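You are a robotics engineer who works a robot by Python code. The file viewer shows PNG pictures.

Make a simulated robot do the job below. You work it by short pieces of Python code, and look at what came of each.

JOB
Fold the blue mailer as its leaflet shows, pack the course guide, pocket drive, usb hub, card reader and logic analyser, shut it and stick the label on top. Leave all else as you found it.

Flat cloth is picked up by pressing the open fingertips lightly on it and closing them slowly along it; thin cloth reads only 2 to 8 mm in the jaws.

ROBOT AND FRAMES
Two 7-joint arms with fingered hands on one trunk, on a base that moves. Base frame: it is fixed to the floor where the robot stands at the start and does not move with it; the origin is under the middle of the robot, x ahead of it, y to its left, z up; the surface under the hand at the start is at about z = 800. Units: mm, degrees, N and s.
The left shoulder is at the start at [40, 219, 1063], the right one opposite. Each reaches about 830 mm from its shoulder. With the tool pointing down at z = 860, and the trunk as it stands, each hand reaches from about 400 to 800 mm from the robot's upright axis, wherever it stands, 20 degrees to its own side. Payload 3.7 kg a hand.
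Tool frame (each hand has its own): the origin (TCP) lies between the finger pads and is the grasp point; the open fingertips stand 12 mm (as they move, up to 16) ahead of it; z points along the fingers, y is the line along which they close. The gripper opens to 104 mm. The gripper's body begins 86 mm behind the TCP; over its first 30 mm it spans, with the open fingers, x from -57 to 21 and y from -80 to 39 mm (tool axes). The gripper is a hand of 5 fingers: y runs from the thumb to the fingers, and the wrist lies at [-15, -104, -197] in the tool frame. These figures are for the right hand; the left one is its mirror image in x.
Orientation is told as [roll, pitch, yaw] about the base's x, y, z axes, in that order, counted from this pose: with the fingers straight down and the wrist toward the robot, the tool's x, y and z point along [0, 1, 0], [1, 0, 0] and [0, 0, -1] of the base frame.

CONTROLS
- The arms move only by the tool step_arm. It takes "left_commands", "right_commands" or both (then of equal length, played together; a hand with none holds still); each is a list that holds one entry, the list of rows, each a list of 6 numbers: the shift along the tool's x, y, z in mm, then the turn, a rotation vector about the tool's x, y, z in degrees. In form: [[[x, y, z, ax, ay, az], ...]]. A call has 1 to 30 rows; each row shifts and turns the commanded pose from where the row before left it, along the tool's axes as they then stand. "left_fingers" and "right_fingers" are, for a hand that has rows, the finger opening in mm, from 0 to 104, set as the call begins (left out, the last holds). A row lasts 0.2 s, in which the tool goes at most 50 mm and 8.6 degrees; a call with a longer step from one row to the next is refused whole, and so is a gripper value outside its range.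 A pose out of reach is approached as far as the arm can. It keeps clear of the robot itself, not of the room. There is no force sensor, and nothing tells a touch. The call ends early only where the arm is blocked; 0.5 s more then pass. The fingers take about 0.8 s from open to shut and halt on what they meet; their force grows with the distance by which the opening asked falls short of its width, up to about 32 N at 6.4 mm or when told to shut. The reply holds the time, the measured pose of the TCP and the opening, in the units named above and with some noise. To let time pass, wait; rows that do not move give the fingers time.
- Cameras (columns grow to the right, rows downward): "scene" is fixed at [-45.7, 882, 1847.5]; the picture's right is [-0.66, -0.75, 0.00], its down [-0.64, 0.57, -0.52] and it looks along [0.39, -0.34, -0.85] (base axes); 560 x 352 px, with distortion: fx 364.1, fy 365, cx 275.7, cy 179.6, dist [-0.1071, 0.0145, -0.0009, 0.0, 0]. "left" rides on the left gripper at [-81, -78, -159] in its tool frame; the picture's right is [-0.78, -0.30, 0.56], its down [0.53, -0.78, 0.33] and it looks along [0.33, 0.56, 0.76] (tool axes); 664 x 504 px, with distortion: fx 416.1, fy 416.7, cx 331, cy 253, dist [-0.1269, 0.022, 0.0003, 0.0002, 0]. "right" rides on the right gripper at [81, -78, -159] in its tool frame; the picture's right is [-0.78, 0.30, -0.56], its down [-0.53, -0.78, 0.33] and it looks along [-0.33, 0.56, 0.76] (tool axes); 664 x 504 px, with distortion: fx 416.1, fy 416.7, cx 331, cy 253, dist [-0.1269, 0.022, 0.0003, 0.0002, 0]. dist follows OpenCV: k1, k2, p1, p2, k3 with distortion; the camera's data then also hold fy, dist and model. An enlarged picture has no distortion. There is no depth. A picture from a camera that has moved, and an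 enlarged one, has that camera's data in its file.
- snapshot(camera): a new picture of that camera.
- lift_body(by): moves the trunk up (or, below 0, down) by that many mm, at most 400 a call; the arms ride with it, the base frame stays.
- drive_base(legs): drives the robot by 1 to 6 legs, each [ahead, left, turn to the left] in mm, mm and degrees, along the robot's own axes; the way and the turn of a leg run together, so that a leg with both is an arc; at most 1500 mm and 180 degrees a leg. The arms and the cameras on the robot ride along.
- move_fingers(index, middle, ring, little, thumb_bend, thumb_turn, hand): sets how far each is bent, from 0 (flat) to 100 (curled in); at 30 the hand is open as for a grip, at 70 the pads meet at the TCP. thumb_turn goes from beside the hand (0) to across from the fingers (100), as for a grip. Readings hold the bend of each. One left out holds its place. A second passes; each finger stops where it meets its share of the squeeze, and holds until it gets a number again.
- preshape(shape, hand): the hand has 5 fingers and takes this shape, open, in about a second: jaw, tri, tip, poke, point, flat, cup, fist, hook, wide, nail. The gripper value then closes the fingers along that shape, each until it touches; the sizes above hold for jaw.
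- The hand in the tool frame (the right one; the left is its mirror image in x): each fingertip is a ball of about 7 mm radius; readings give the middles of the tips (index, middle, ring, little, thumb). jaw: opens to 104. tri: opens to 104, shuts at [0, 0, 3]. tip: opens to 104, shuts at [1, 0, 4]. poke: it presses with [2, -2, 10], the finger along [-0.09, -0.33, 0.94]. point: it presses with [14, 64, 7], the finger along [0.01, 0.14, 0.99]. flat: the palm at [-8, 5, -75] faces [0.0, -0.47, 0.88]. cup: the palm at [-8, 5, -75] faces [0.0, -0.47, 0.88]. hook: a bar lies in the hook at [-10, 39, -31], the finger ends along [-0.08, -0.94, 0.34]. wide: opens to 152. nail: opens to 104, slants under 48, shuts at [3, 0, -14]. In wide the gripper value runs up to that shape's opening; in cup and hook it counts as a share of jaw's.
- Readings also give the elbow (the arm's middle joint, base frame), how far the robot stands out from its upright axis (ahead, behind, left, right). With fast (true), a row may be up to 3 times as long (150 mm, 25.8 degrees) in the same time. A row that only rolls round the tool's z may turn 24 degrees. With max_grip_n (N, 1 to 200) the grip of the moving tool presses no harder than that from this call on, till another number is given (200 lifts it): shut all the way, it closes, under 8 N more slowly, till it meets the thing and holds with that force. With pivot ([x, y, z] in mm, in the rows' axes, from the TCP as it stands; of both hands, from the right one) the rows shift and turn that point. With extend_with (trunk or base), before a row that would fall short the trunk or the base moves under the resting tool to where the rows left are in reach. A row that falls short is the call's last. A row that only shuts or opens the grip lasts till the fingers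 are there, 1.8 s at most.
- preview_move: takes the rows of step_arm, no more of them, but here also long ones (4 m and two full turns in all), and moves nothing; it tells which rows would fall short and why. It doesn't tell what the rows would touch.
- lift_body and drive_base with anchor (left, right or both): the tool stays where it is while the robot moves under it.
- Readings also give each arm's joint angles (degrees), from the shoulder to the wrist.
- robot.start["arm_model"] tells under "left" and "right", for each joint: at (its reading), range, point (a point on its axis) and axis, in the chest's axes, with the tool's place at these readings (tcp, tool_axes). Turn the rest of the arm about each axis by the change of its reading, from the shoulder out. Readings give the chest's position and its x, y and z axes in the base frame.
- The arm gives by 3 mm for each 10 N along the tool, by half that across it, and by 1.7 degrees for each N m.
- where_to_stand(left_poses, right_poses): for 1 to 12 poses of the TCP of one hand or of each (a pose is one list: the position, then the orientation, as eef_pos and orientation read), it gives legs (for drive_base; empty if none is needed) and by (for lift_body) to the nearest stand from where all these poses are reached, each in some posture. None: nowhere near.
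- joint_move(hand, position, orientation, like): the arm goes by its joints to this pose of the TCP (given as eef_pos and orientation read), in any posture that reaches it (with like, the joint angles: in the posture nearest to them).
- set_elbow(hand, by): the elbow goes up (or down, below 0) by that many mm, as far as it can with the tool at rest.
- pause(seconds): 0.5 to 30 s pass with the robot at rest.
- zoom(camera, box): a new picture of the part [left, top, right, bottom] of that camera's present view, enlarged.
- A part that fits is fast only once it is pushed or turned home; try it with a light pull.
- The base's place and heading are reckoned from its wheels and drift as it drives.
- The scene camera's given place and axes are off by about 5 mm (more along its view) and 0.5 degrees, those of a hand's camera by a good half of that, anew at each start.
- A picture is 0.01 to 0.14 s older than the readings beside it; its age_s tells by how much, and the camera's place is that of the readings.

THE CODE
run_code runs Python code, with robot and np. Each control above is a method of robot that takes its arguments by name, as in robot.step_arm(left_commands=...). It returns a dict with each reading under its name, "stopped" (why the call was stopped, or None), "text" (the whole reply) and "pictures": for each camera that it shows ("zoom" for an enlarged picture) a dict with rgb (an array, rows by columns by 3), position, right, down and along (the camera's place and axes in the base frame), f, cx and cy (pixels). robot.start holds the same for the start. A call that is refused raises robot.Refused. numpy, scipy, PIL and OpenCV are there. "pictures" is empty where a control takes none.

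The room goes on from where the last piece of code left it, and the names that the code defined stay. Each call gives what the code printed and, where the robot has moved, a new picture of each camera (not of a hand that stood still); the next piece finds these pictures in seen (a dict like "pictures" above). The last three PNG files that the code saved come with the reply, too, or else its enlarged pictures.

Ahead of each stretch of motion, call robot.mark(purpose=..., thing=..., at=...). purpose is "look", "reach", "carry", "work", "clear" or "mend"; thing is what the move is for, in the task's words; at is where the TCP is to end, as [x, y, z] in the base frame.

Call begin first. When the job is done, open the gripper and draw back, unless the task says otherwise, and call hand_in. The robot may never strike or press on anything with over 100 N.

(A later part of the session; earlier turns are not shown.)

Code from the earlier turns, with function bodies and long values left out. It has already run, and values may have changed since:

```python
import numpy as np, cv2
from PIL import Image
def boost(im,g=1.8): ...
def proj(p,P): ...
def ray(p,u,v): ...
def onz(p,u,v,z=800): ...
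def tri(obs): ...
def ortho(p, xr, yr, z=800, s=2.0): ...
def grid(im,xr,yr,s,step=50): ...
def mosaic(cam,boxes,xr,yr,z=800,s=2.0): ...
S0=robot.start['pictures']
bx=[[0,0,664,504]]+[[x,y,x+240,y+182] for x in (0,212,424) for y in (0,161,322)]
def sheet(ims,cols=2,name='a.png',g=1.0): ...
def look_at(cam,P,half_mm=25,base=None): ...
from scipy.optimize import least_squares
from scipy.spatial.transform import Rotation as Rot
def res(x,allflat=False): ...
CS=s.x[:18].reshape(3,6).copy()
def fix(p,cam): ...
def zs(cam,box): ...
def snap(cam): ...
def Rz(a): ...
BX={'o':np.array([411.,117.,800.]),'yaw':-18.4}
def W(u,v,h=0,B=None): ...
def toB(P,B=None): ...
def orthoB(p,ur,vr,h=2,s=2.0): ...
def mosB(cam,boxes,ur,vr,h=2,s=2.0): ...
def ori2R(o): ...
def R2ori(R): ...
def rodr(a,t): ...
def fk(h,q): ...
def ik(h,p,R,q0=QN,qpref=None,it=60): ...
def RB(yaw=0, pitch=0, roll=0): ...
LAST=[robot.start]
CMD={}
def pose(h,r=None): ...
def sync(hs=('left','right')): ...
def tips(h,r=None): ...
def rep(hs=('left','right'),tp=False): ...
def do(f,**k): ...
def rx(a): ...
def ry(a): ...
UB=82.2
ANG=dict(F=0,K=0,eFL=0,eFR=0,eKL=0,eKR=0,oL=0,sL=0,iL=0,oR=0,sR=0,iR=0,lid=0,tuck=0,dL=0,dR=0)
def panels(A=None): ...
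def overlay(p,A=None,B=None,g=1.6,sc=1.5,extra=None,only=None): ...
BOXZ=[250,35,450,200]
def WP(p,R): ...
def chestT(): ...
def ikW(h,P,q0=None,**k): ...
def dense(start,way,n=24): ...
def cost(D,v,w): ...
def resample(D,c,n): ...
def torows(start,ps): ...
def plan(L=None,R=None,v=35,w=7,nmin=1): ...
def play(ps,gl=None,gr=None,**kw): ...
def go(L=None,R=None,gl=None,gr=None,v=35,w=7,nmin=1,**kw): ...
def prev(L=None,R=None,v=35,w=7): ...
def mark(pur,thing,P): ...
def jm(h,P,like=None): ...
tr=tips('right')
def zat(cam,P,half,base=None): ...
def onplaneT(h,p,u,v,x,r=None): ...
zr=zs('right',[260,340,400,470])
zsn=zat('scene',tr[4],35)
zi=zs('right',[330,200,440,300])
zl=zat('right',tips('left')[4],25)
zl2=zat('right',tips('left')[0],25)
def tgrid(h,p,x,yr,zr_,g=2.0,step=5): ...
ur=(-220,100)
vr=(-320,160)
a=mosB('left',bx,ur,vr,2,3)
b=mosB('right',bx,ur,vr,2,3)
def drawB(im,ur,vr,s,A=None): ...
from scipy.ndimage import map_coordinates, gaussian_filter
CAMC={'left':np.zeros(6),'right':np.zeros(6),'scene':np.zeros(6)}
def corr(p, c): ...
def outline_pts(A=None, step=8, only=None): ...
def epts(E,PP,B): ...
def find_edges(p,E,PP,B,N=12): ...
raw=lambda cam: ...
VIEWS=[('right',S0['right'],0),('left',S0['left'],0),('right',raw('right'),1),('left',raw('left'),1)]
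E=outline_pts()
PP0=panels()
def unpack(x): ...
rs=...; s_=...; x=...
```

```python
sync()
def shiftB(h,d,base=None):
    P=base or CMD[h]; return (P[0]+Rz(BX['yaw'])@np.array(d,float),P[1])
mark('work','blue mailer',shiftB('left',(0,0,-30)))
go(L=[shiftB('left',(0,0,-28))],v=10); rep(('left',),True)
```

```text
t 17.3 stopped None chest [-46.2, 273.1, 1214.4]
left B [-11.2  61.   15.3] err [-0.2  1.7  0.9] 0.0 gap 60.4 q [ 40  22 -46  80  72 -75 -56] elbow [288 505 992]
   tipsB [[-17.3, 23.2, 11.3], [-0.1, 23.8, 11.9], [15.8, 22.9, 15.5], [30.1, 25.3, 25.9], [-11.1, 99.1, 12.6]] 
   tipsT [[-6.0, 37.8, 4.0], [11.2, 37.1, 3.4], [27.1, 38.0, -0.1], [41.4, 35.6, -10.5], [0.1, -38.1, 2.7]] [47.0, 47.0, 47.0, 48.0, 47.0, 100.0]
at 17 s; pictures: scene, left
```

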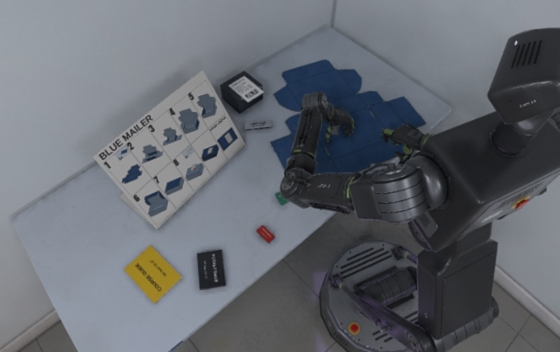

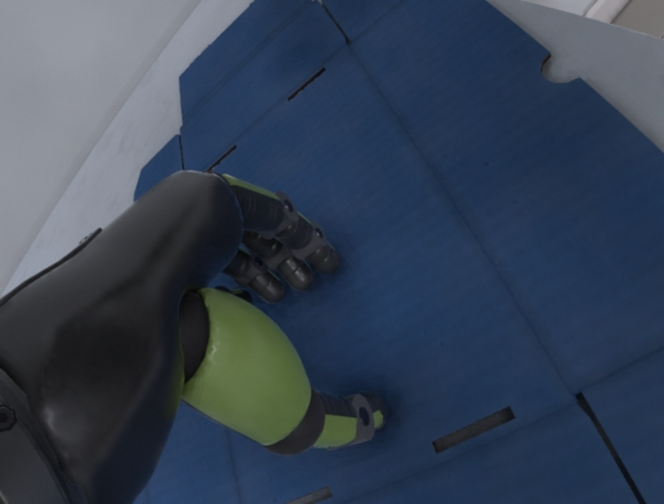

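```python
VIEWS.append(('left',raw('left'),1))
go(L=[shiftB('left',(0,0,-4))],v=4); rep(('left',),True)
```

```text
t 17.8 stopped None chest [-45.9, 272.9, 1214.8]
left B [-11.4  60.5  14.9] err [-0.3  1.3  4.5] 0.2 gap 60.1 q [ 40  22 -46  80  72 -75 -56] elbow [286 504 995]
   tipsB [[-17.5, 22.7, 11.0], [-0.3, 23.4, 11.7], [15.6, 22.4, 15.3], [29.9, 24.9, 25.7], [-11.2, 98.6, 12.1]] 
   tipsT [[-6.0, 37.8, 4.0], [11.2, 37.1, 3.4], [27.1, 38.0, -0.1], [41.4, 35.6, -10.5], [0.1, -38.1, 2.7]] [47.0, 47.0, 47.0, 48.0, 47.0, 100.0]
at 18 s; pictures: scene
```

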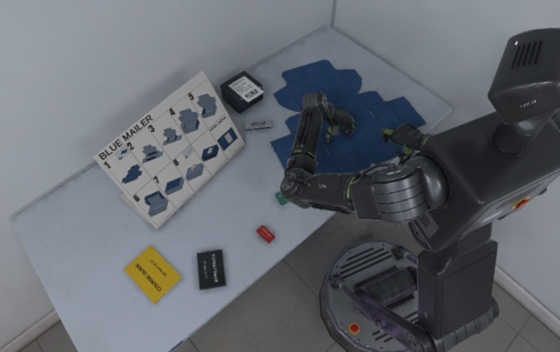

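```python
x[18]=2.3
for it in range(3):
    Cc,Bs,sc_=unpack(x); PP={n:P*[sc_,sc_,1] for n,P in PP0.items()}
    M=[find_edges(corr(p,Cc[c]),E,PP,Bs[k],10 if it==0 else 5) for c,p,k in VIEWS]
    def rs2(x): return np.r_[rs(x),(x[18]-2.3)/0.5]
    s_=least_squares(rs2,x,loss='soft_l1'); x=s_.x
print([len(m) for m in M],np.sqrt(np.mean(s_.fun**2))*2,x.round(2))
Cc,Bs,sc_=unpack(x)
for h in('left','right'):
    p=corr(raw(h),Cc[h]); print(h,proj(p,tips(h)[[0,4]]).round())
# table edge from right camera
p=corr(raw('right'),Cc['right'])
for u,v in((0,292),(120,352),(250,425),(0,322),(150,405)): print(onz(p,u,v,801.7).round(1))
Image.fromarray(boost(zs('right',[120,300,400,500])['rgb'],1.5)).save('a.png')
```

```text
[96, 59, 83, 45, 39] 0.8341615929657548 [-0.76  0.68 -0.2  -0.12 -0.09  0.05  1.28  1.74  2.48 -0.07 -0.06 -0.02
 -1.05  2.86 -0.07  0.15  4.22 -0.06  2.47 -1.43]
left [[326. 257.]
 [366. 407.]]
right [[360. 270.]
 [326. 385.]]
[220.4 244.  801.7]
[224.5 188.1 801.7]
[222.7 116.4 801.7]
[209.  235.6 801.7]
[208.9 165.2 801.7]
at 18 s; pictures: a.png
```

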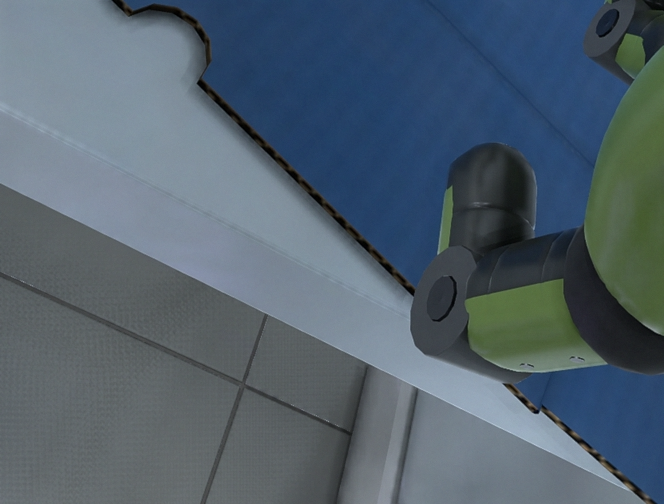

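```python
CAMC['right']=Cc['right']*0.8;CAMC['left']=Cc['left']*0.8
BX['o']=BX['o']+[0.15,4.0,1.7]; BX['yaw']=-18.45
CS[0,:3]+=[0.15,4.0,1.7]
SC=0.992
_pan=panels
def panels(A=None): return {n:P*[SC,SC,SC] for n,P in _pan(A).items()}
_fix=fix
def fix(p,cam): return corr(_fix(p,cam),CAMC[cam])
def TP(t,p,R):
    Rw=Rz(BX['yaw'])@R; return (W(*p)-Rw@np.array(t,float),Rw)
TH=np.array([1.4,-29,-15.1])
P1=TP(TH,(-173,-35,22),RB(10,5)); P2=TP(TH,(-173,-35,8.0),RB(10,5))
mark('reach','blue mailer front wall',P2)
prev(R=[P1,P2])
go(R=[P1],v=25,w=6); go(R=[P2],v=6); rep(tp=True)
def show(cams=('right','left','scene'),A=None,P=None,half=60,name='a.png',g=1.7,ov=True,only=None):
    ims=[]
    for c in cams:
        p0=snap(c)
        p=look_at(c,P,half*(1.6 if c=='scene' else 1),p0) if P is not None else (zs('scene',BOXZ) if c=='scene' else p0)
        if p is None: p=p0
        s=1.4 if c=='scene' else 1.2
        ims.append(overlay(p,A,g=g+(.4 if c=='scene' else 0),sc=s,only=only if ov else ['none']))
    sheet(ims,2,name)
show(('right','left'),P=W(-160,-35,3),half=30)
```

```text
PREVIEW 3 every row is in reach
right fingertips at the last pose, as now bent (base frame): [[292.0, 136.0, 814.0], [256.0, 131.0, 844.0], [250.0, 115.0, 853.0], [246.0, 104.0, 859.0], [235.0, 144.0, 810.0]]
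t 20.1 stopped None chest [-44.4, 274.1, 1213.7]
left B [-8.5 56.5 12.8] err [1.5 1.1 4.1] 0.5 gap 58.3 q [ 40  22 -45  80  72 -74 -56] elbow [283 507 994]
   tipsB [[-14.4, 18.7, 9.0], [3.1, 20.1, 9.1], [18.7, 18.6, 13.4], [32.9, 21.1, 23.8], [-7.6, 93.9, 10.8]] 
   tipsT [[-6.0, 37.8, 4.0], [11.5, 36.4, 4.0], [27.1, 38.0, -0.1], [41.4, 35.6, -10.5], [1.0, -37.4, 1.7]] [47.0, 47.0, 47.0, 48.0, 50.0, 100.0]
right B [-143.4  -30.8   -4.8] err [-0.4  0.4 -0.3] 0.3 gap 41.7 q [ -3  14 -46 122 -18 -77  38] elbow [-97  -8 903]
   tipsB [[-117.8, -23.6, 11.5], [-149.9, -40.3, 41.8], [-150.7, -58.0, 50.5], [-150.3, -68.4, 56.1], [-173.4, -34.7, 7.8]] 
   tipsT [[2.5, 27.7, -14.0], [-8.4, -4.1, -47.1], [-25.7, -7.3, -56.0], [-36.0, -8.3, -61.7], [1.4, -29.0, -15.1]] [63.0, 93.0, 95.0, 96.0, 42.0, 100.0]
at 20 s; pictures: scene, right, a.png
```

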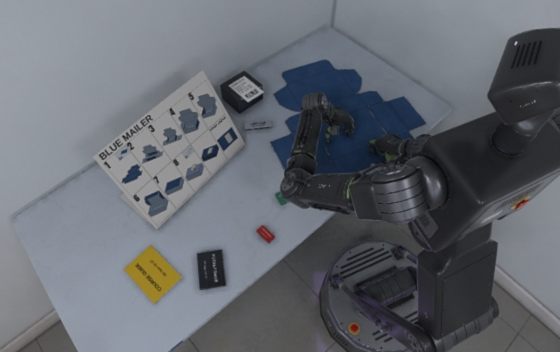

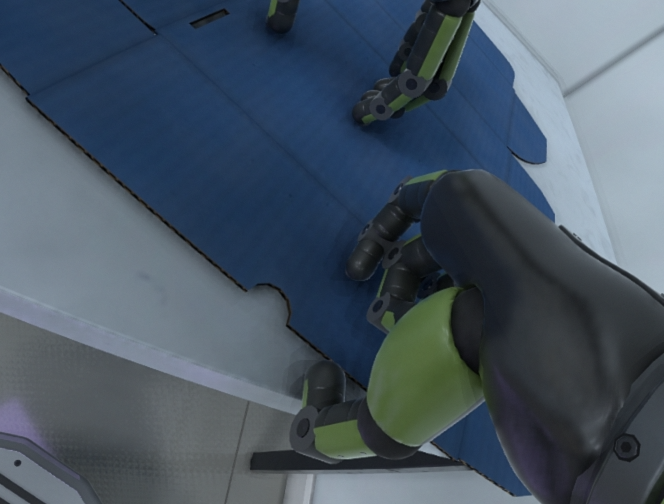

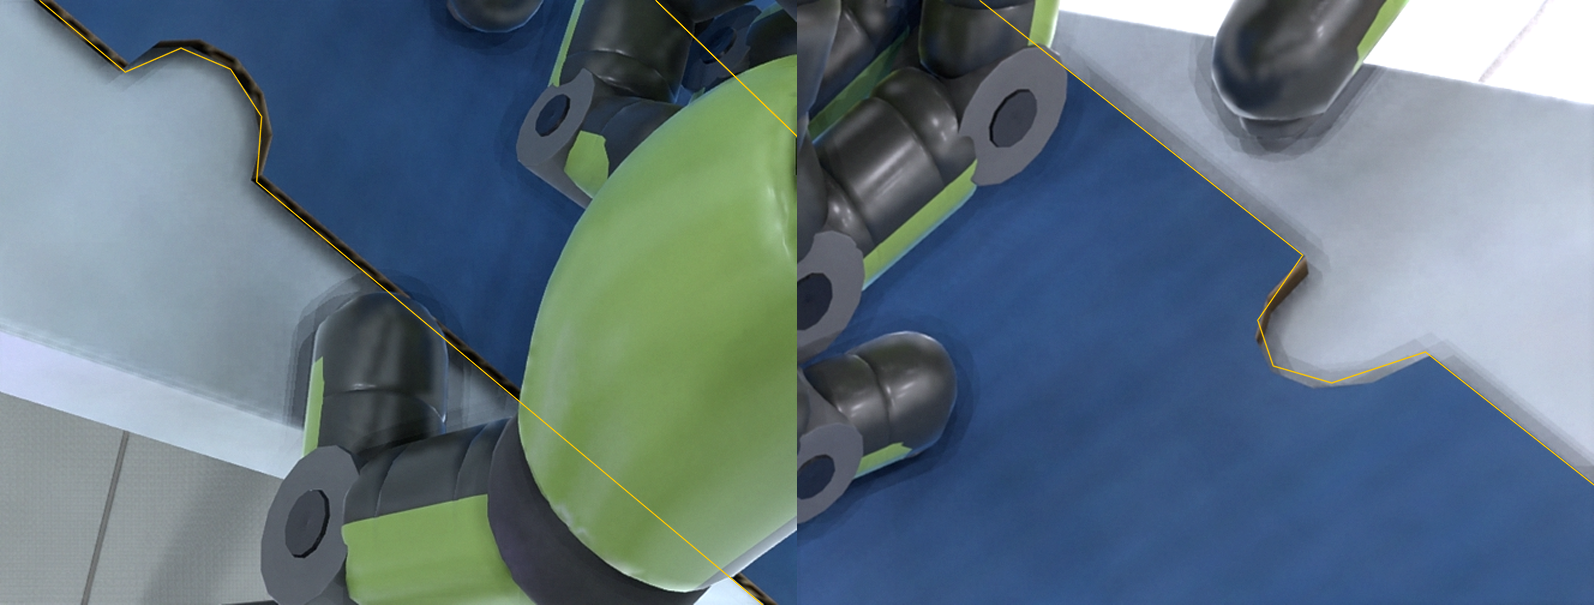

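```python
mark('work','blue mailer front wall',TP(TH,(-164,-35,6.5),RB(10,5)))
go(R=[TP(TH,(-171,-35,6.3),RB(10,5)),TP(TH,(-165,-35,6.3),RB(10,5))],v=3); rep(('right',),True)
show(('right','left'),P=W(-162,-35,3),half=12,ov=False,g=2)
```

```text
t 21.2 stopped None chest [-46.6, 273.5, 1214.9]
right B [-135.6  -31.3   -5. ] err [-0.6 -0.2  1.2] 0.3 gap 41.9 q [ -1  14 -46 121 -17 -77  39] elbow [-92  -8 905]
   tipsB [[-110.1, -24.2, 11.3], [-142.1, -40.9, 41.6], [-142.9, -58.6, 50.3], [-142.6, -68.9, 55.9], [-166.4, -35.9, 6.8]] 
   tipsT [[2.5, 27.7, -14.0], [-8.4, -4.1, -47.1], [-25.7, -7.3, -56.0], [-36.0, -8.3, -61.7], [0.9, -30.0, -14.4]] [63.0, 93.0, 95.0, 96.0, 41.0, 100.0]
at 21 s; pictures: scene, right, a.png
```

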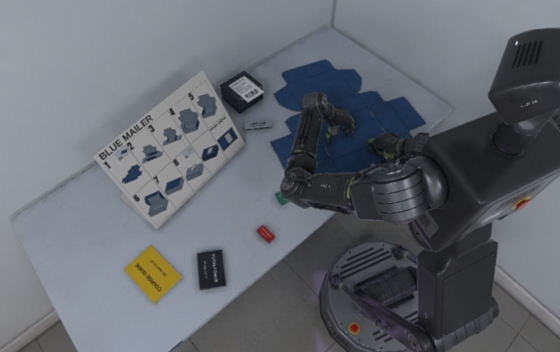

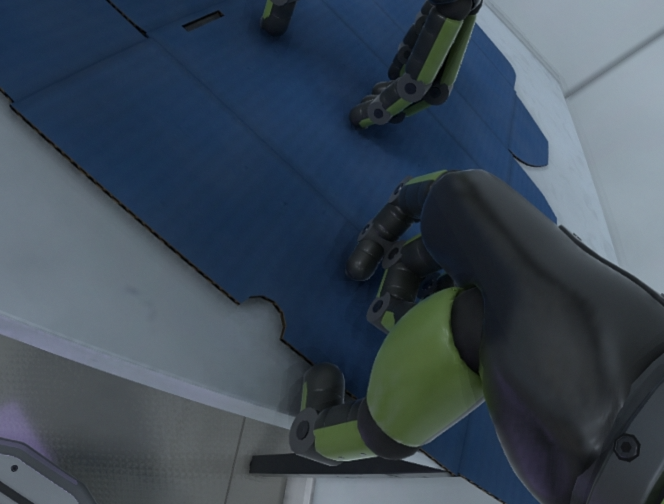

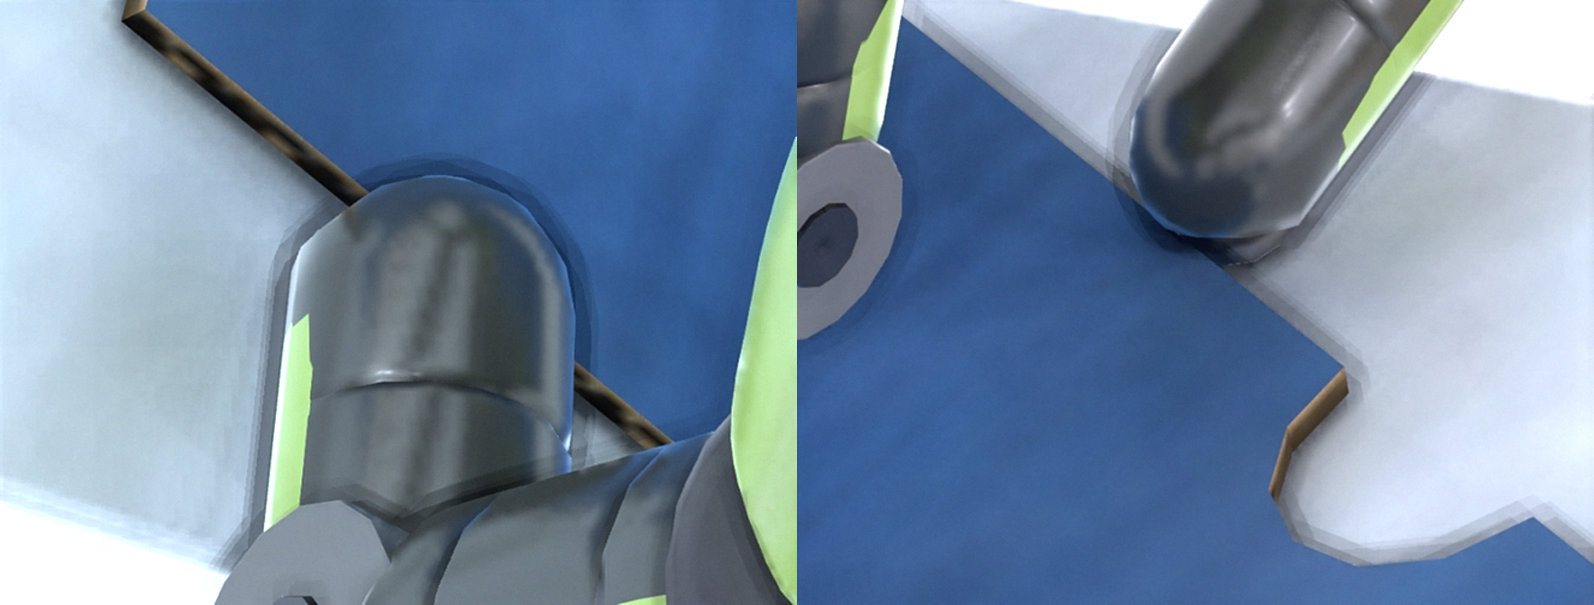

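```python
go(R=[TP(TH,(-161,-35,6.5),RB(10,5))],v=3); rep(('right',),True)
a=look_at('left',W(-162,-35,3),12,snap('left'))
go(R=[TP(TH,(-160,-35,16),RB(10,5))],v=4); rep(tp=True)
b=look_at('left',W(-162,-35,8),12,snap('left')); c=look_at('right',W(-162,-35,8),20,snap('right'))
sheet([a['rgb'],b['rgb'],overlay(c,sc=1)],2,'a.png',1.6)
```

```text
t 22.0 stopped None chest [-46.4, 273.5, 1214.9]
right B [-132.   -31.5   -5.2] err [-1.  -0.4  0.8] 0.4 gap 42.3 q [ -1  14 -46 121 -17 -77  38] elbow [-88 -10 907]
   tipsB [[-106.4, -24.3, 11.0], [-138.4, -41.0, 41.4], [-139.2, -58.7, 50.1], [-138.8, -69.1, 55.7], [-162.4, -35.0, 5.9]] 
   tipsT [[2.5, 27.7, -14.0], [-8.4, -4.1, -47.1], [-25.7, -7.3, -56.0], [-36.0, -8.3, -61.7], [1.9, -29.5, -13.6]] [63.0, 93.0, 95.0, 96.0, 41.0, 100.0]
t 24.0 stopped None chest [-45.2, 272.2, 1214.4]
left B [-8.2 56.7 12.9] err [1.8 1.3 4.2] 0.4 gap 59.9 q [ 40  22 -46  80  72 -74 -56] elbow [284 507 994]
   tipsB [[-14.1, 18.9, 9.1], [2.8, 19.3, 8.8], [18.9, 18.8, 13.4], [33.2, 21.3, 23.9], [-8.7, 94.3, 9.8]] 
   tipsT [[-6.0, 37.8, 4.0], [10.9, 37.4, 4.4], [27.1, 38.0, -0.1], [41.4, 35.6, -10.5], [-0.4, -37.6, 2.9]] [47.0, 47.0, 47.0, 48.0, 47.0, 99.0]
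right B [-130.4  -30.5    4.3] err [-0.4  0.6  0.8] 0.3 gap 41.8 q [  0  13 -46 122 -16 -79  38] elbow [-86  -5 904]
   tipsB [[-104.9, -23.4, 20.6], [-136.9, -40.1, 50.9], [-137.8, -57.8, 59.6], [-137.4, -68.2, 65.2], [-160.6, -35.5, 17.3]] 
   tipsT [[2.5, 27.7, -14.0], [-8.4, -4.1, -47.1], [-25.7, -7.3, -56.0], [-36.0, -8.3, -61.7], [0.4, -29.4, -15.6]] [63.0, 93.0, 95.0, 96.0, 41.0, 100.0]
at 24 s; pictures: scene, right, a.png
```

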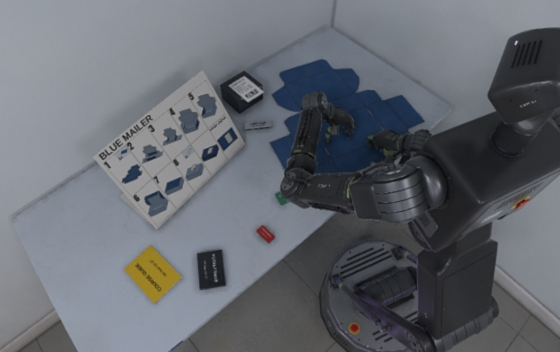

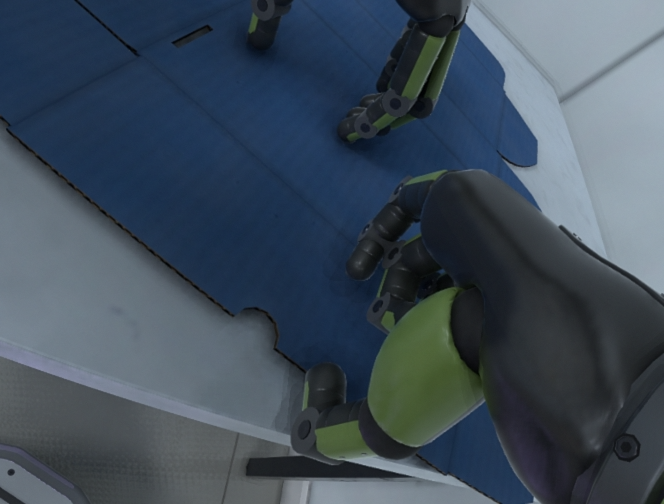

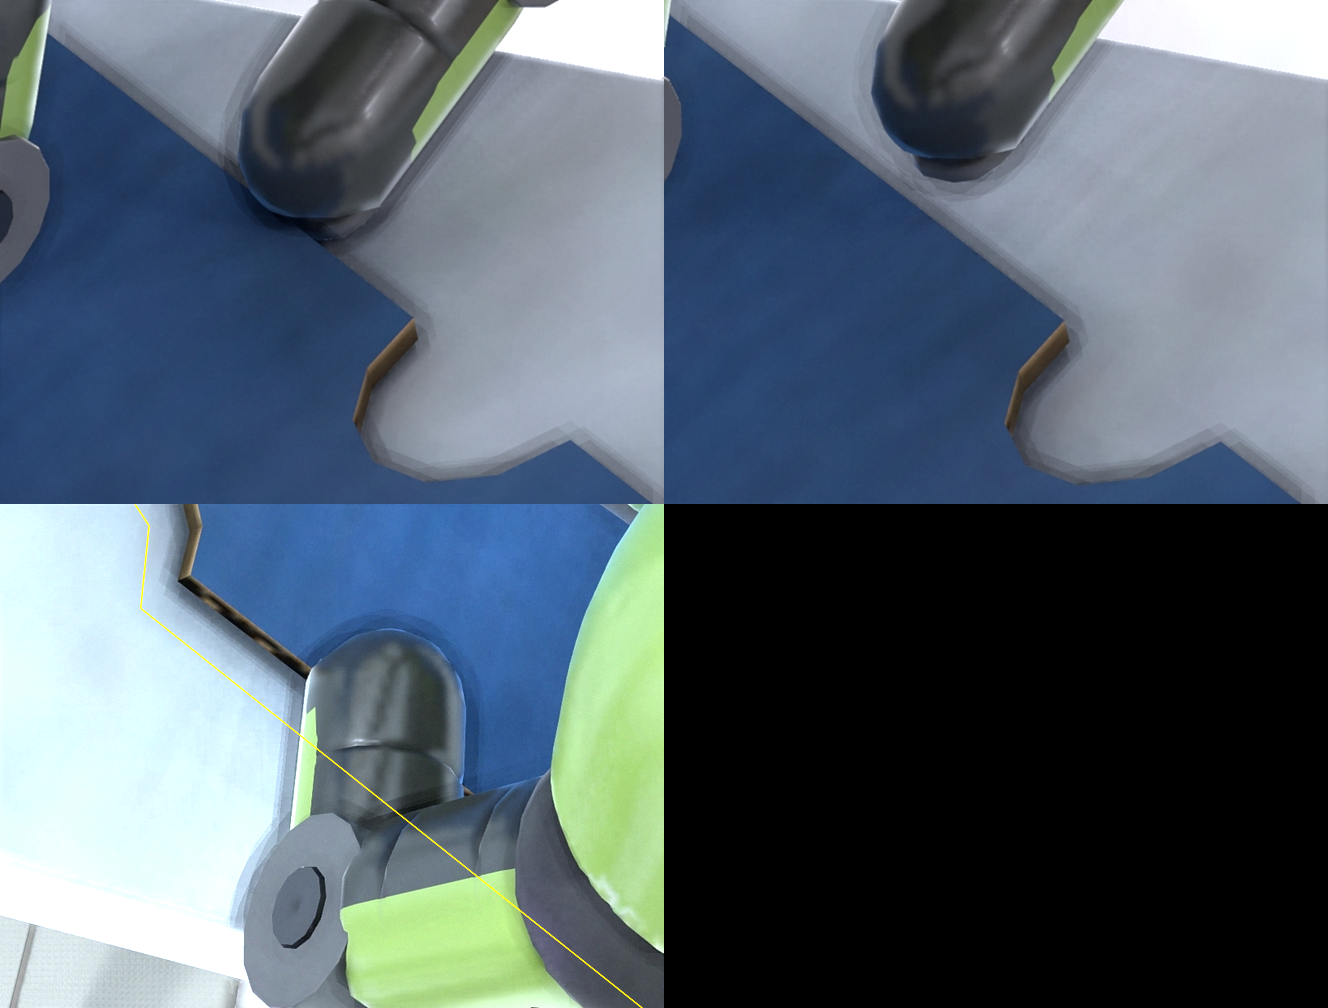

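```python
def fitbox(pics,free=(),pose=True,only=None,N=(14,6,4),A0=None,commit=True,verbose=True):
    A=dict(ANG); A.update(A0 or {}); x=np.r_[0,0,0,[A[k] for k in free]].astype(float); x0=x.copy()
    def un(x):
        a=dict(A); a.update(dict(zip(free,x[3:]))); return {'o':BX['o']+[x[0],x[1],0],'yaw':BX['yaw']+x[2]},a
    E=outline_pts(A,8,only)
    for n in N:
        B,a=un(x); PP=panels(a); M=[find_edges(p,E,PP,B,n) for p in pics]
        def rs(x):
            B,a=un(x); PP=panels(a); r=[]
            for p,m in zip(pics,M):
                if not m: continue
                X,_,_=epts([E[i] for i,_,_ in m],PP,B)
                r+=list(((proj(p,X)-np.array([q for _,q,_ in m]))*np.array([n for _,_,n in m])).sum(1))
            return np.r_[r,(x-x0)[:3]*(0.02 if pose else 100),(x-x0)[3:]*0.02]
        s=least_squares(rs,x,loss='soft_l1'); x=s.x
    B,a=un(x)
    if verbose: print('fit',[len(m) for m in M],'rms',np.sqrt(np.mean(s.fun**2)).round(2),'shiftB',toB(B['o'])[:2].round(1),'dyaw',x[2].round(2),dict(zip(free,x[3:].round(1))))
    if commit: BX.update(B); ANG.update(a)
    return B,a
fitbox([snap('left'),snap('right'),zs('scene',BOXZ)],free=('F',))
show(); rep(tp=True)
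```

```text
fit [38, 50, 164] rms 0.91 shiftB [6.  1.8] dyaw 1.31 {'F': np.float64(0.5)}
t 24.0 stopped None chest [-45.2, 272.2, 1214.4]
left B [-13.   55.2  12.9] err [1.8 1.3 4.2] 0.4 gap 59.9 q [ 40  22 -46  80  72 -74 -56] elbow [284 507 994]
   tipsB [[-19.8, 17.5, 9.1], [-2.8, 17.5, 8.8], [13.3, 16.6, 13.4], [27.6, 18.8, 23.9], [-12.6, 92.8, 9.8]] 
   tipsT [[-6.0, 37.8, 4.0], [10.9, 37.4, 4.4], [27.1, 38.0, -0.1], [41.4, 35.6, -10.5], [-0.4, -37.6, 2.9]] [47.0, 47.0, 47.0, 48.0, 47.0, 99.0]
right B [-137.1  -29.3    4.3] err [-0.4  0.6  0.8] 0.3 gap 41.8 q [  0  13 -46 122 -16 -79  38] elbow [-86  -5 904]
   tipsB [[-111.4, -22.7, 20.6], [-143.9, -38.7, 50.9], [-145.1, -56.3, 59.6], [-145.0, -66.7, 65.2], [-167.5, -33.5, 17.3]] 
   tipsT [[2.5, 27.7, -14.0], [-8.4, -4.1, -47.1], [-25.7, -7.3, -56.0], [-36.0, -8.3, -61.7], [0.4, -29.4, -15.6]] [63.0, 93.0, 95.0, 96.0, 41.0, 100.0]
at 24 s; pictures: a.png
```

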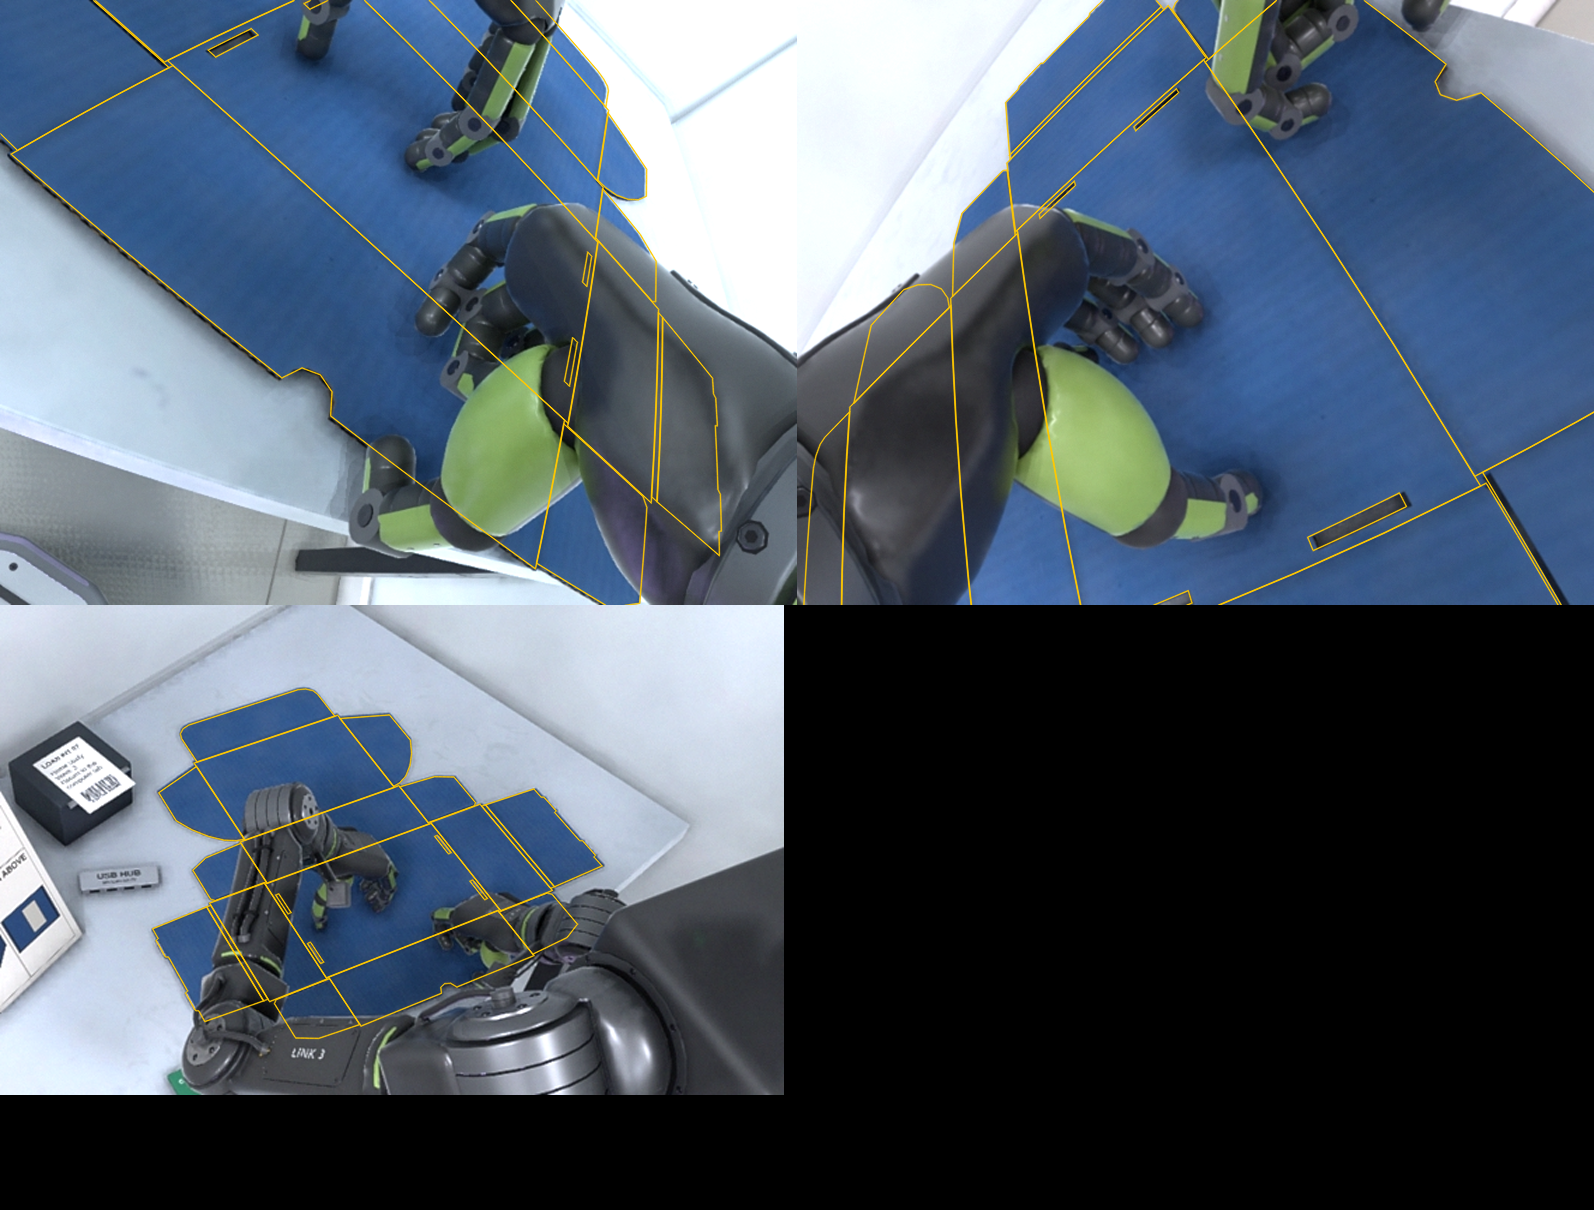

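```python
def rotB(P,axis,ang,pt):
    # rotate pose P about box axis through box point pt
    a=Rz(BX['yaw'])@np.array(axis,float); Rr=Rot.from_rotvec(a*np.radians(ang)).as_matrix(); c=W(*pt)
    return (c+Rr@(P[0]-c),Rr@P[1])
UBs=UB*SC
def fpose(th,ov): return rotB(TP(TH,(-167+ov,-28,7.0),RB(8,5)),(0,1,0),th,(-UBs,0,1.5))
mark('work','blue mailer front wall',fpose(20,5))
go(L=[shiftB('left',(0,0,-1.5))],R=[TP(TH,(-171,-28,11),RB(8,5)),fpose(0,-3)],v=5)
ps=[fpose(0,0),fpose(0,2),fpose(1.5,3.5),fpose(4,4.5),fpose(8,5),fpose(12,5),fpose(16,5),fpose(20,5)]
play({'right':ps}); rep(tp=True)
b=look_at('left',W(-156,-28,25),25,snap('left')); c=look_at('right',W(-156,-28,25),30,snap('right'))
sheet([overlay(b,{'F':20},sc=1),overlay(c,{'F':20},sc=1)],2,'a.png')
```

```text
t 27.9 stopped None chest [-44.8, 273.2, 1216.1]
left B [-12.7  54.6  13.2] err [2.1 0.7 6. ] 0.2 gap 54.4 q [ 40  22 -46  80  72 -74 -56] elbow [286 505 994]
   tipsB [[-19.0, 19.4, 10.2], [-2.5, 18.3, 9.8], [13.4, 16.0, 13.6], [28.6, 17.9, 24.1], [-12.5, 87.0, 11.1]] 
   tipsT [[-5.4, 35.3, 3.1], [11.1, 36.1, 3.6], [27.1, 38.0, -0.1], [42.3, 35.8, -10.6], [-0.5, -32.4, 2.0]] [49.0, 48.0, 47.0, 48.0, 50.0, 100.0]
right B [-131.8  -23.9   12.9] err [-0.5  1.3  0.8] 0.1 gap 41.8 q [ 16  11 -44 114   8 -98  40] elbow [  1 -25 916]
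   tipsB [[-102.0, -17.7, 19.5], [-122.4, -33.2, 59.1], [-120.9, -50.9, 67.7], [-119.1, -61.3, 73.0], [-155.9, -27.7, 35.5]] 
   tipsT [[2.5, 27.7, -14.0], [-8.4, -4.1, -47.1], [-25.7, -7.3, -56.0], [-36.0, -8.3, -61.7], [0.4, -29.4, -15.6]] [63.0, 93.0, 95.0, 96.0, 42.0, 100.0]
at 28 s; pictures: scene, right, left, a.png
```

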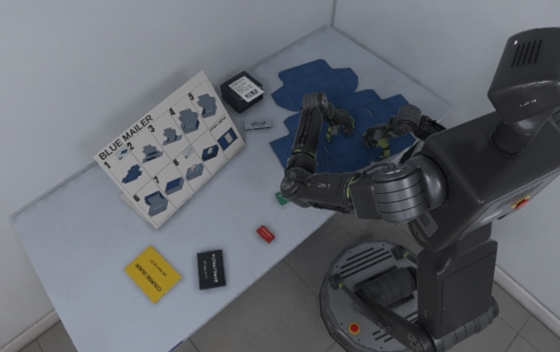

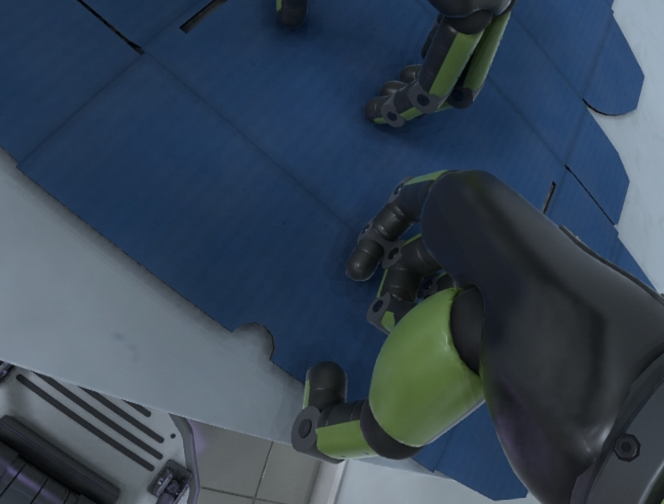

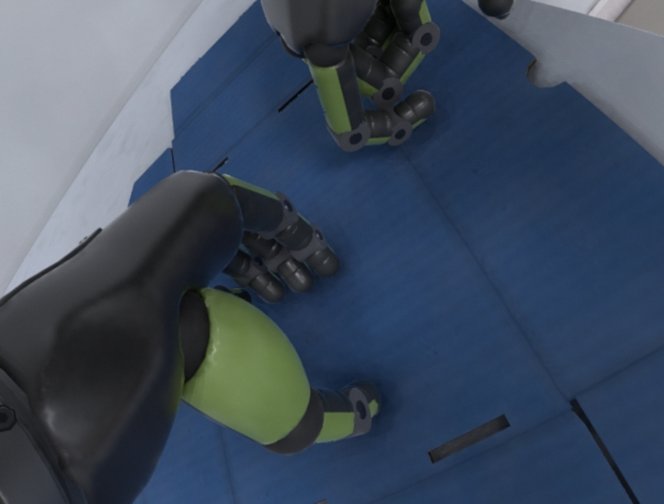

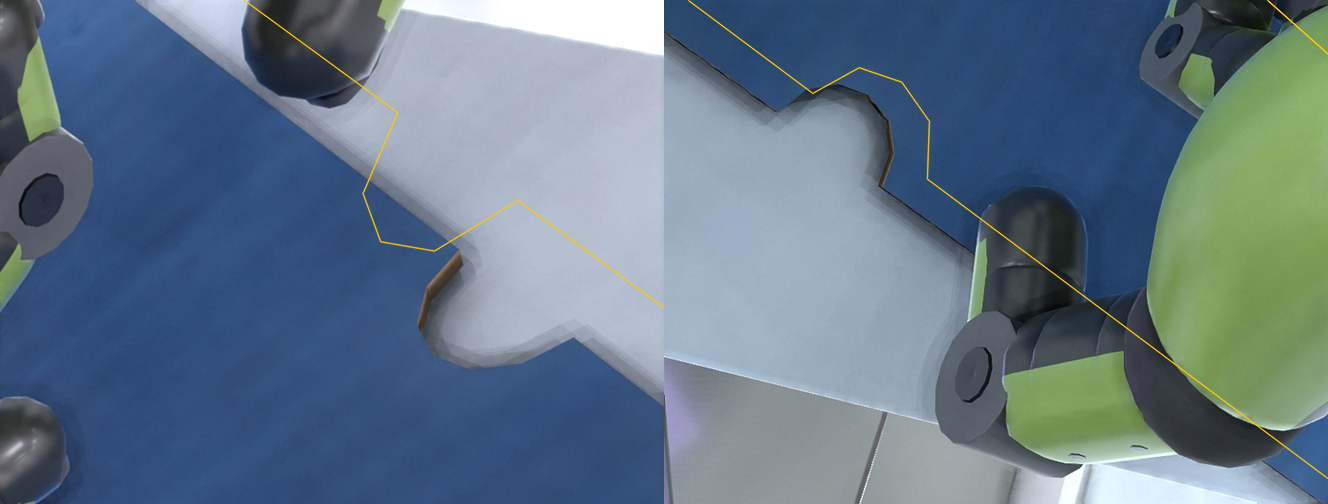

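```python
fitbox([snap('left'),snap('right'),zs('scene',BOXZ)])
PL=(CMD['left'][0]+[-55,0,2],CMD['left'][1])
PR=TP(TH,(-225,-105,35),RB(30,25))
mark('carry','blue mailer',PL)
prev(L=[PL],R=[PR])
Pt=TP(TH,(-232,-105,-12),RB(30,25)); print(ikW('right',Pt,LAST[0]['right_joint angles'])[:2])
```

```text
fit [38, 64, 159] rms 0.95 shiftB [ 2.5 -0.1] dyaw 0.55 {}
PREVIEW 7 every row is in reach
left fingertips at the last pose, as now bent (base frame): [[348.0, 147.0, 807.0], [364.0, 141.0, 808.0], [378.0, 134.0, 812.0], [393.0, 131.0, 823.0], [375.0, 210.0, 810.0]]
right fingertips at the last pose, as now bent (base frame): [[224.0, 98.0, 860.0], [185.0, 78.0, 877.0], [182.0, 61.0, 884.0], [181.0, 49.0, 889.0], [174.0, 85.0, 837.0]]
(array([-10.29383163,  49.44045356, -54.25051962, 126.17828665,
       -38.43041531, -33.80439778,  66.5486916 ]), np.float64(8.226328793744266e-14))
at 28 s; pictures: scene, 241_zoom.png
```

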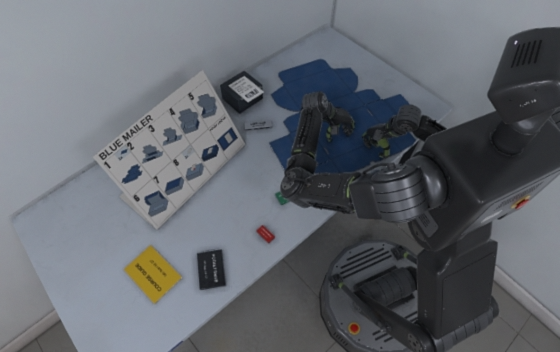

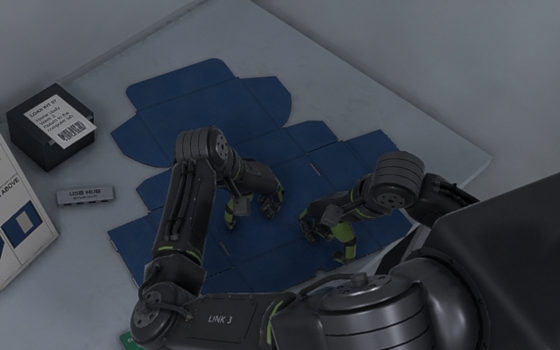

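```python
PL=(CMD['left'][0]+[-55,-4,1.5],CMD['left'][1])
go(L=[PL],R=[shiftB('right',(-10,-10,14)),PR],v=14,w=5); rep(tp=True)
BX['o']=BX['o']+[-53,-4,0]
fitbox([snap('left'),snap('right'),zs('scene',BOXZ)],N=(20,10,5,4)); show()
```

```text
t 31.2 stopped None chest [-45.4, 271.4, 1214.3]
left B [-65.5  35.2  13.2] err [2.8 0.6 4.5] 0.4 gap 56.7 q [ 34  24 -47  92  67 -73 -48] elbow [268 522 979]
   tipsB [[-72.4, 0.1, 9.4], [-55.6, -1.2, 10.9], [-39.6, -3.6, 13.7], [-24.4, -1.9, 24.3], [-64.4, 72.3, 10.0]] 
   tipsT [[-5.8, 35.3, 3.9], [11.0, 36.1, 2.5], [27.1, 38.0, -0.1], [42.3, 35.8, -10.6], [-0.1, -37.1, 3.1]] [48.0, 48.0, 47.0, 48.0, 49.0, 100.0]
right B [-198.1  -88.9   33.6] err [-2.1  0.9  0. ] 0.2 gap 41.8 q [-17  46 -42 135 -20 -37  46] elbow [-196 -140  992]
   tipsB [[-182.6, -77.1, 57.9], [-214.3, -107.9, 74.6], [-211.4, -126.2, 81.4], [-209.1, -136.7, 86.2], [-227.1, -105.2, 35.4]] 
   tipsT [[2.5, 27.7, -14.0], [-8.4, -4.1, -47.1], [-25.7, -7.3, -56.0], [-36.0, -8.3, -61.7], [0.4, -29.4, -15.6]] [63.0, 93.0, 95.0, 96.0, 42.0, 100.0]
fit [58, 77, 182] rms 1.46 shiftB [50.  19.4] dyaw -0.3 {}
at 31 s; pictures: scene, right, left, a.png
```

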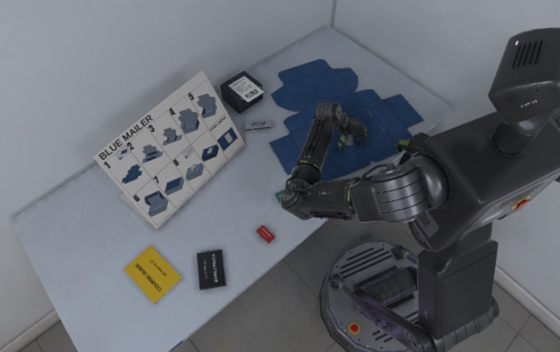

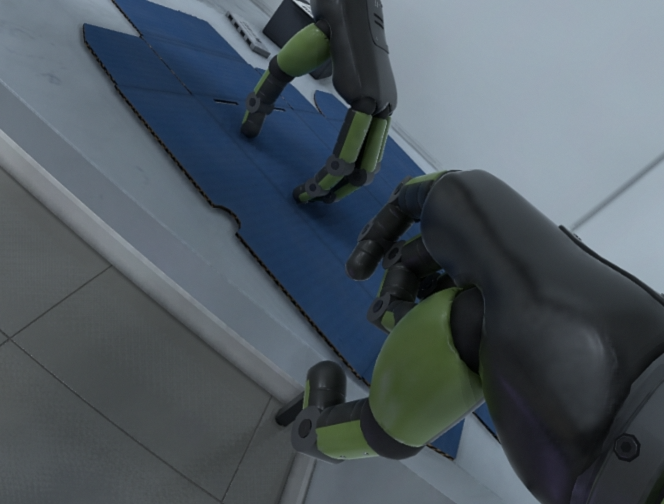

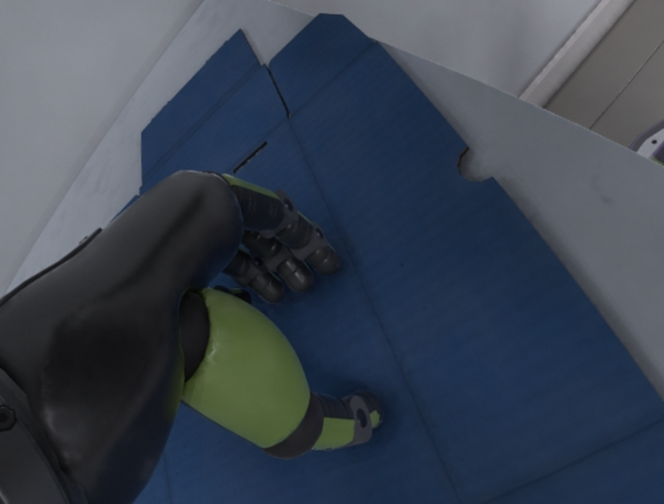

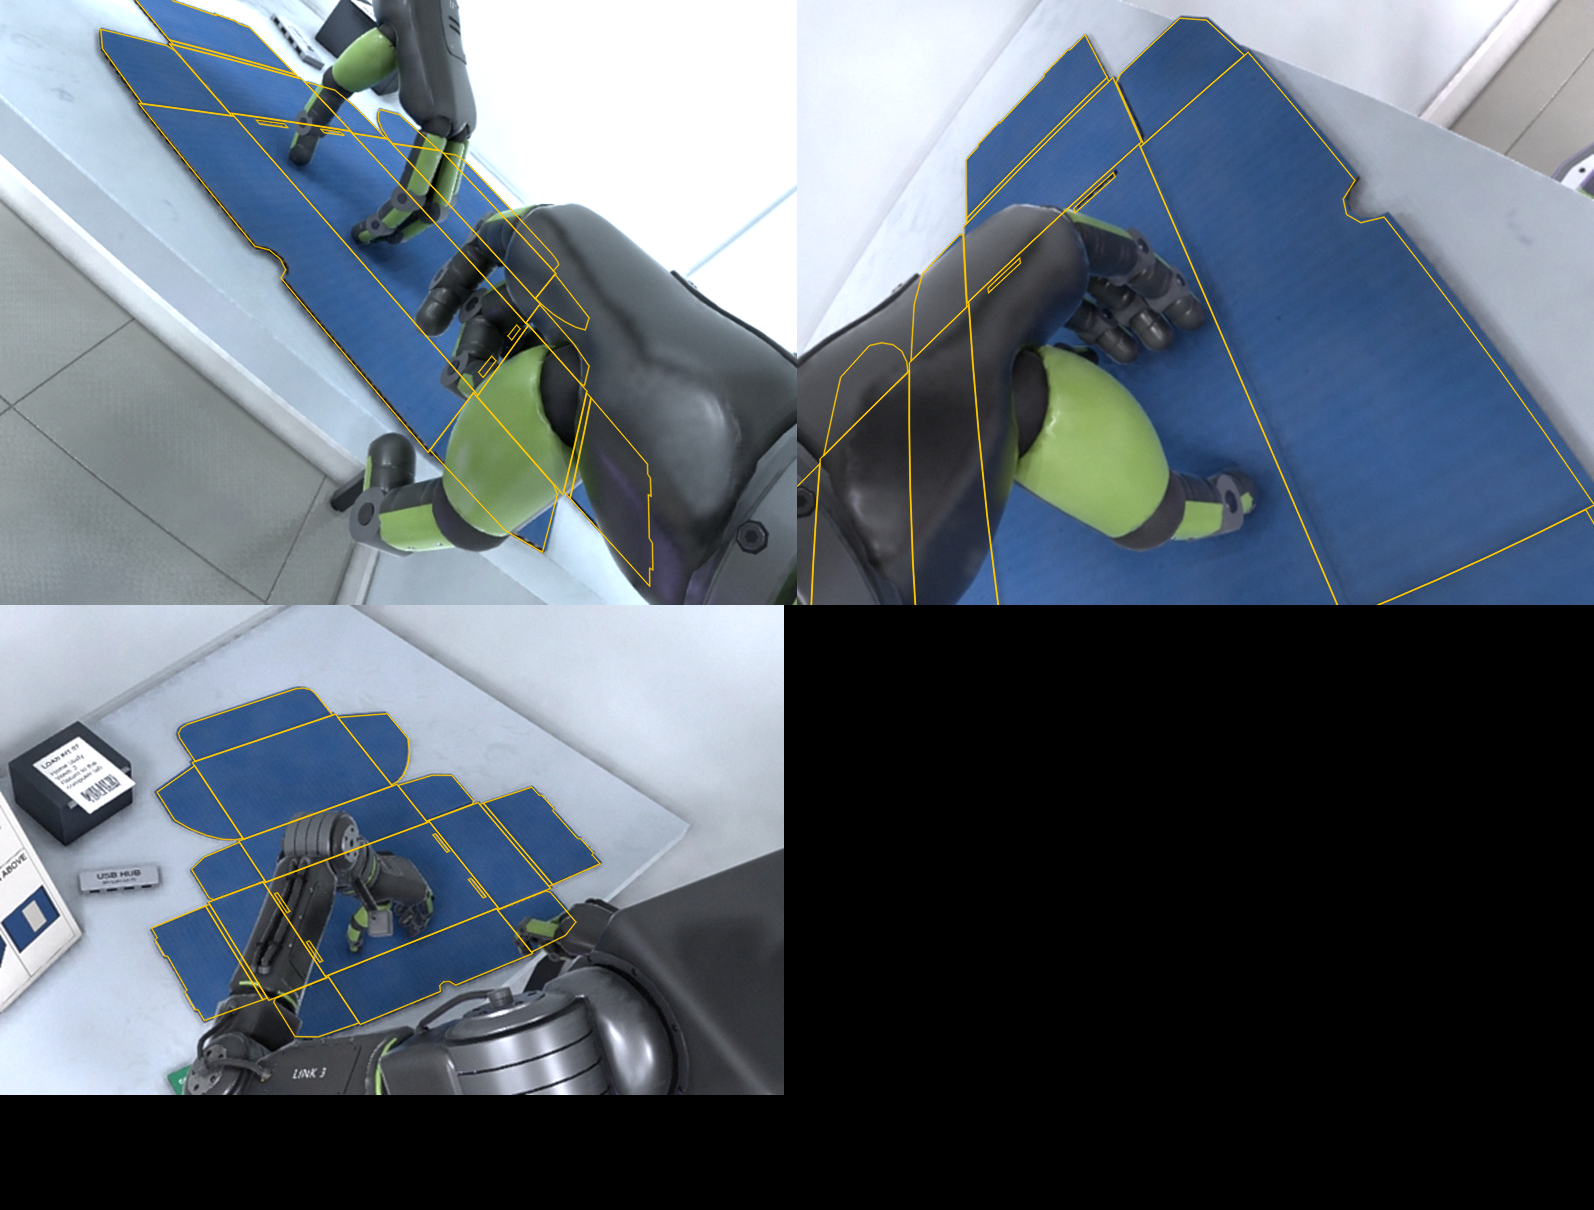

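```python
fitbox([snap('left'),zs('scene',BOXZ)])
mark('mend','blue mailer',W(-10,45,10))
go(L=[shiftB('left',(15,3,22))],v=20)
do(robot.preshape,shape='wide',hand='left')
go(L=[WP((-10,45,22),RB(-90))],gl=122,v=14); rep(('left',),True)
tl=tips('left'); p0=snap('right')
sheet([tgrid('left',look_at('right',tl[4],25,p0),0,(-90,-50),(-40,10),step=10),tgrid('left',look_at('right',tl[0],25,p0),-6,(50,90),(-40,10),step=10)],2,'a.png')
```

```text
fit [67, 183] rms 1.06 shiftB [-2.  -0.4] dyaw 0.33 {}
t 34.4 stopped None chest [-44.9, 271.1, 1214.2]
left B [-9.2 45.5 22.3] err [0.8 0.5 0.3] 0.3 gap 121.4 q [ 41  21 -46  80  70 -75 -53] elbow [290 498 997]
   tipsB [[-14.8, -19.5, 23.4], [2.3, -21.8, 23.1], [18.2, -23.9, 27.5], [34.5, -21.0, 47.1], [-9.0, 108.9, 24.6]] 
   tipsT [[-5.8, 65.0, -1.2], [11.3, 67.4, -1.0], [27.2, 69.5, -5.4], [43.4, 66.6, -25.1], [0.3, -63.4, -2.2]] [28.0, 26.0, 24.0, 18.0, 3.0, 100.0]
at 34 s; pictures: scene, left, a.png
```

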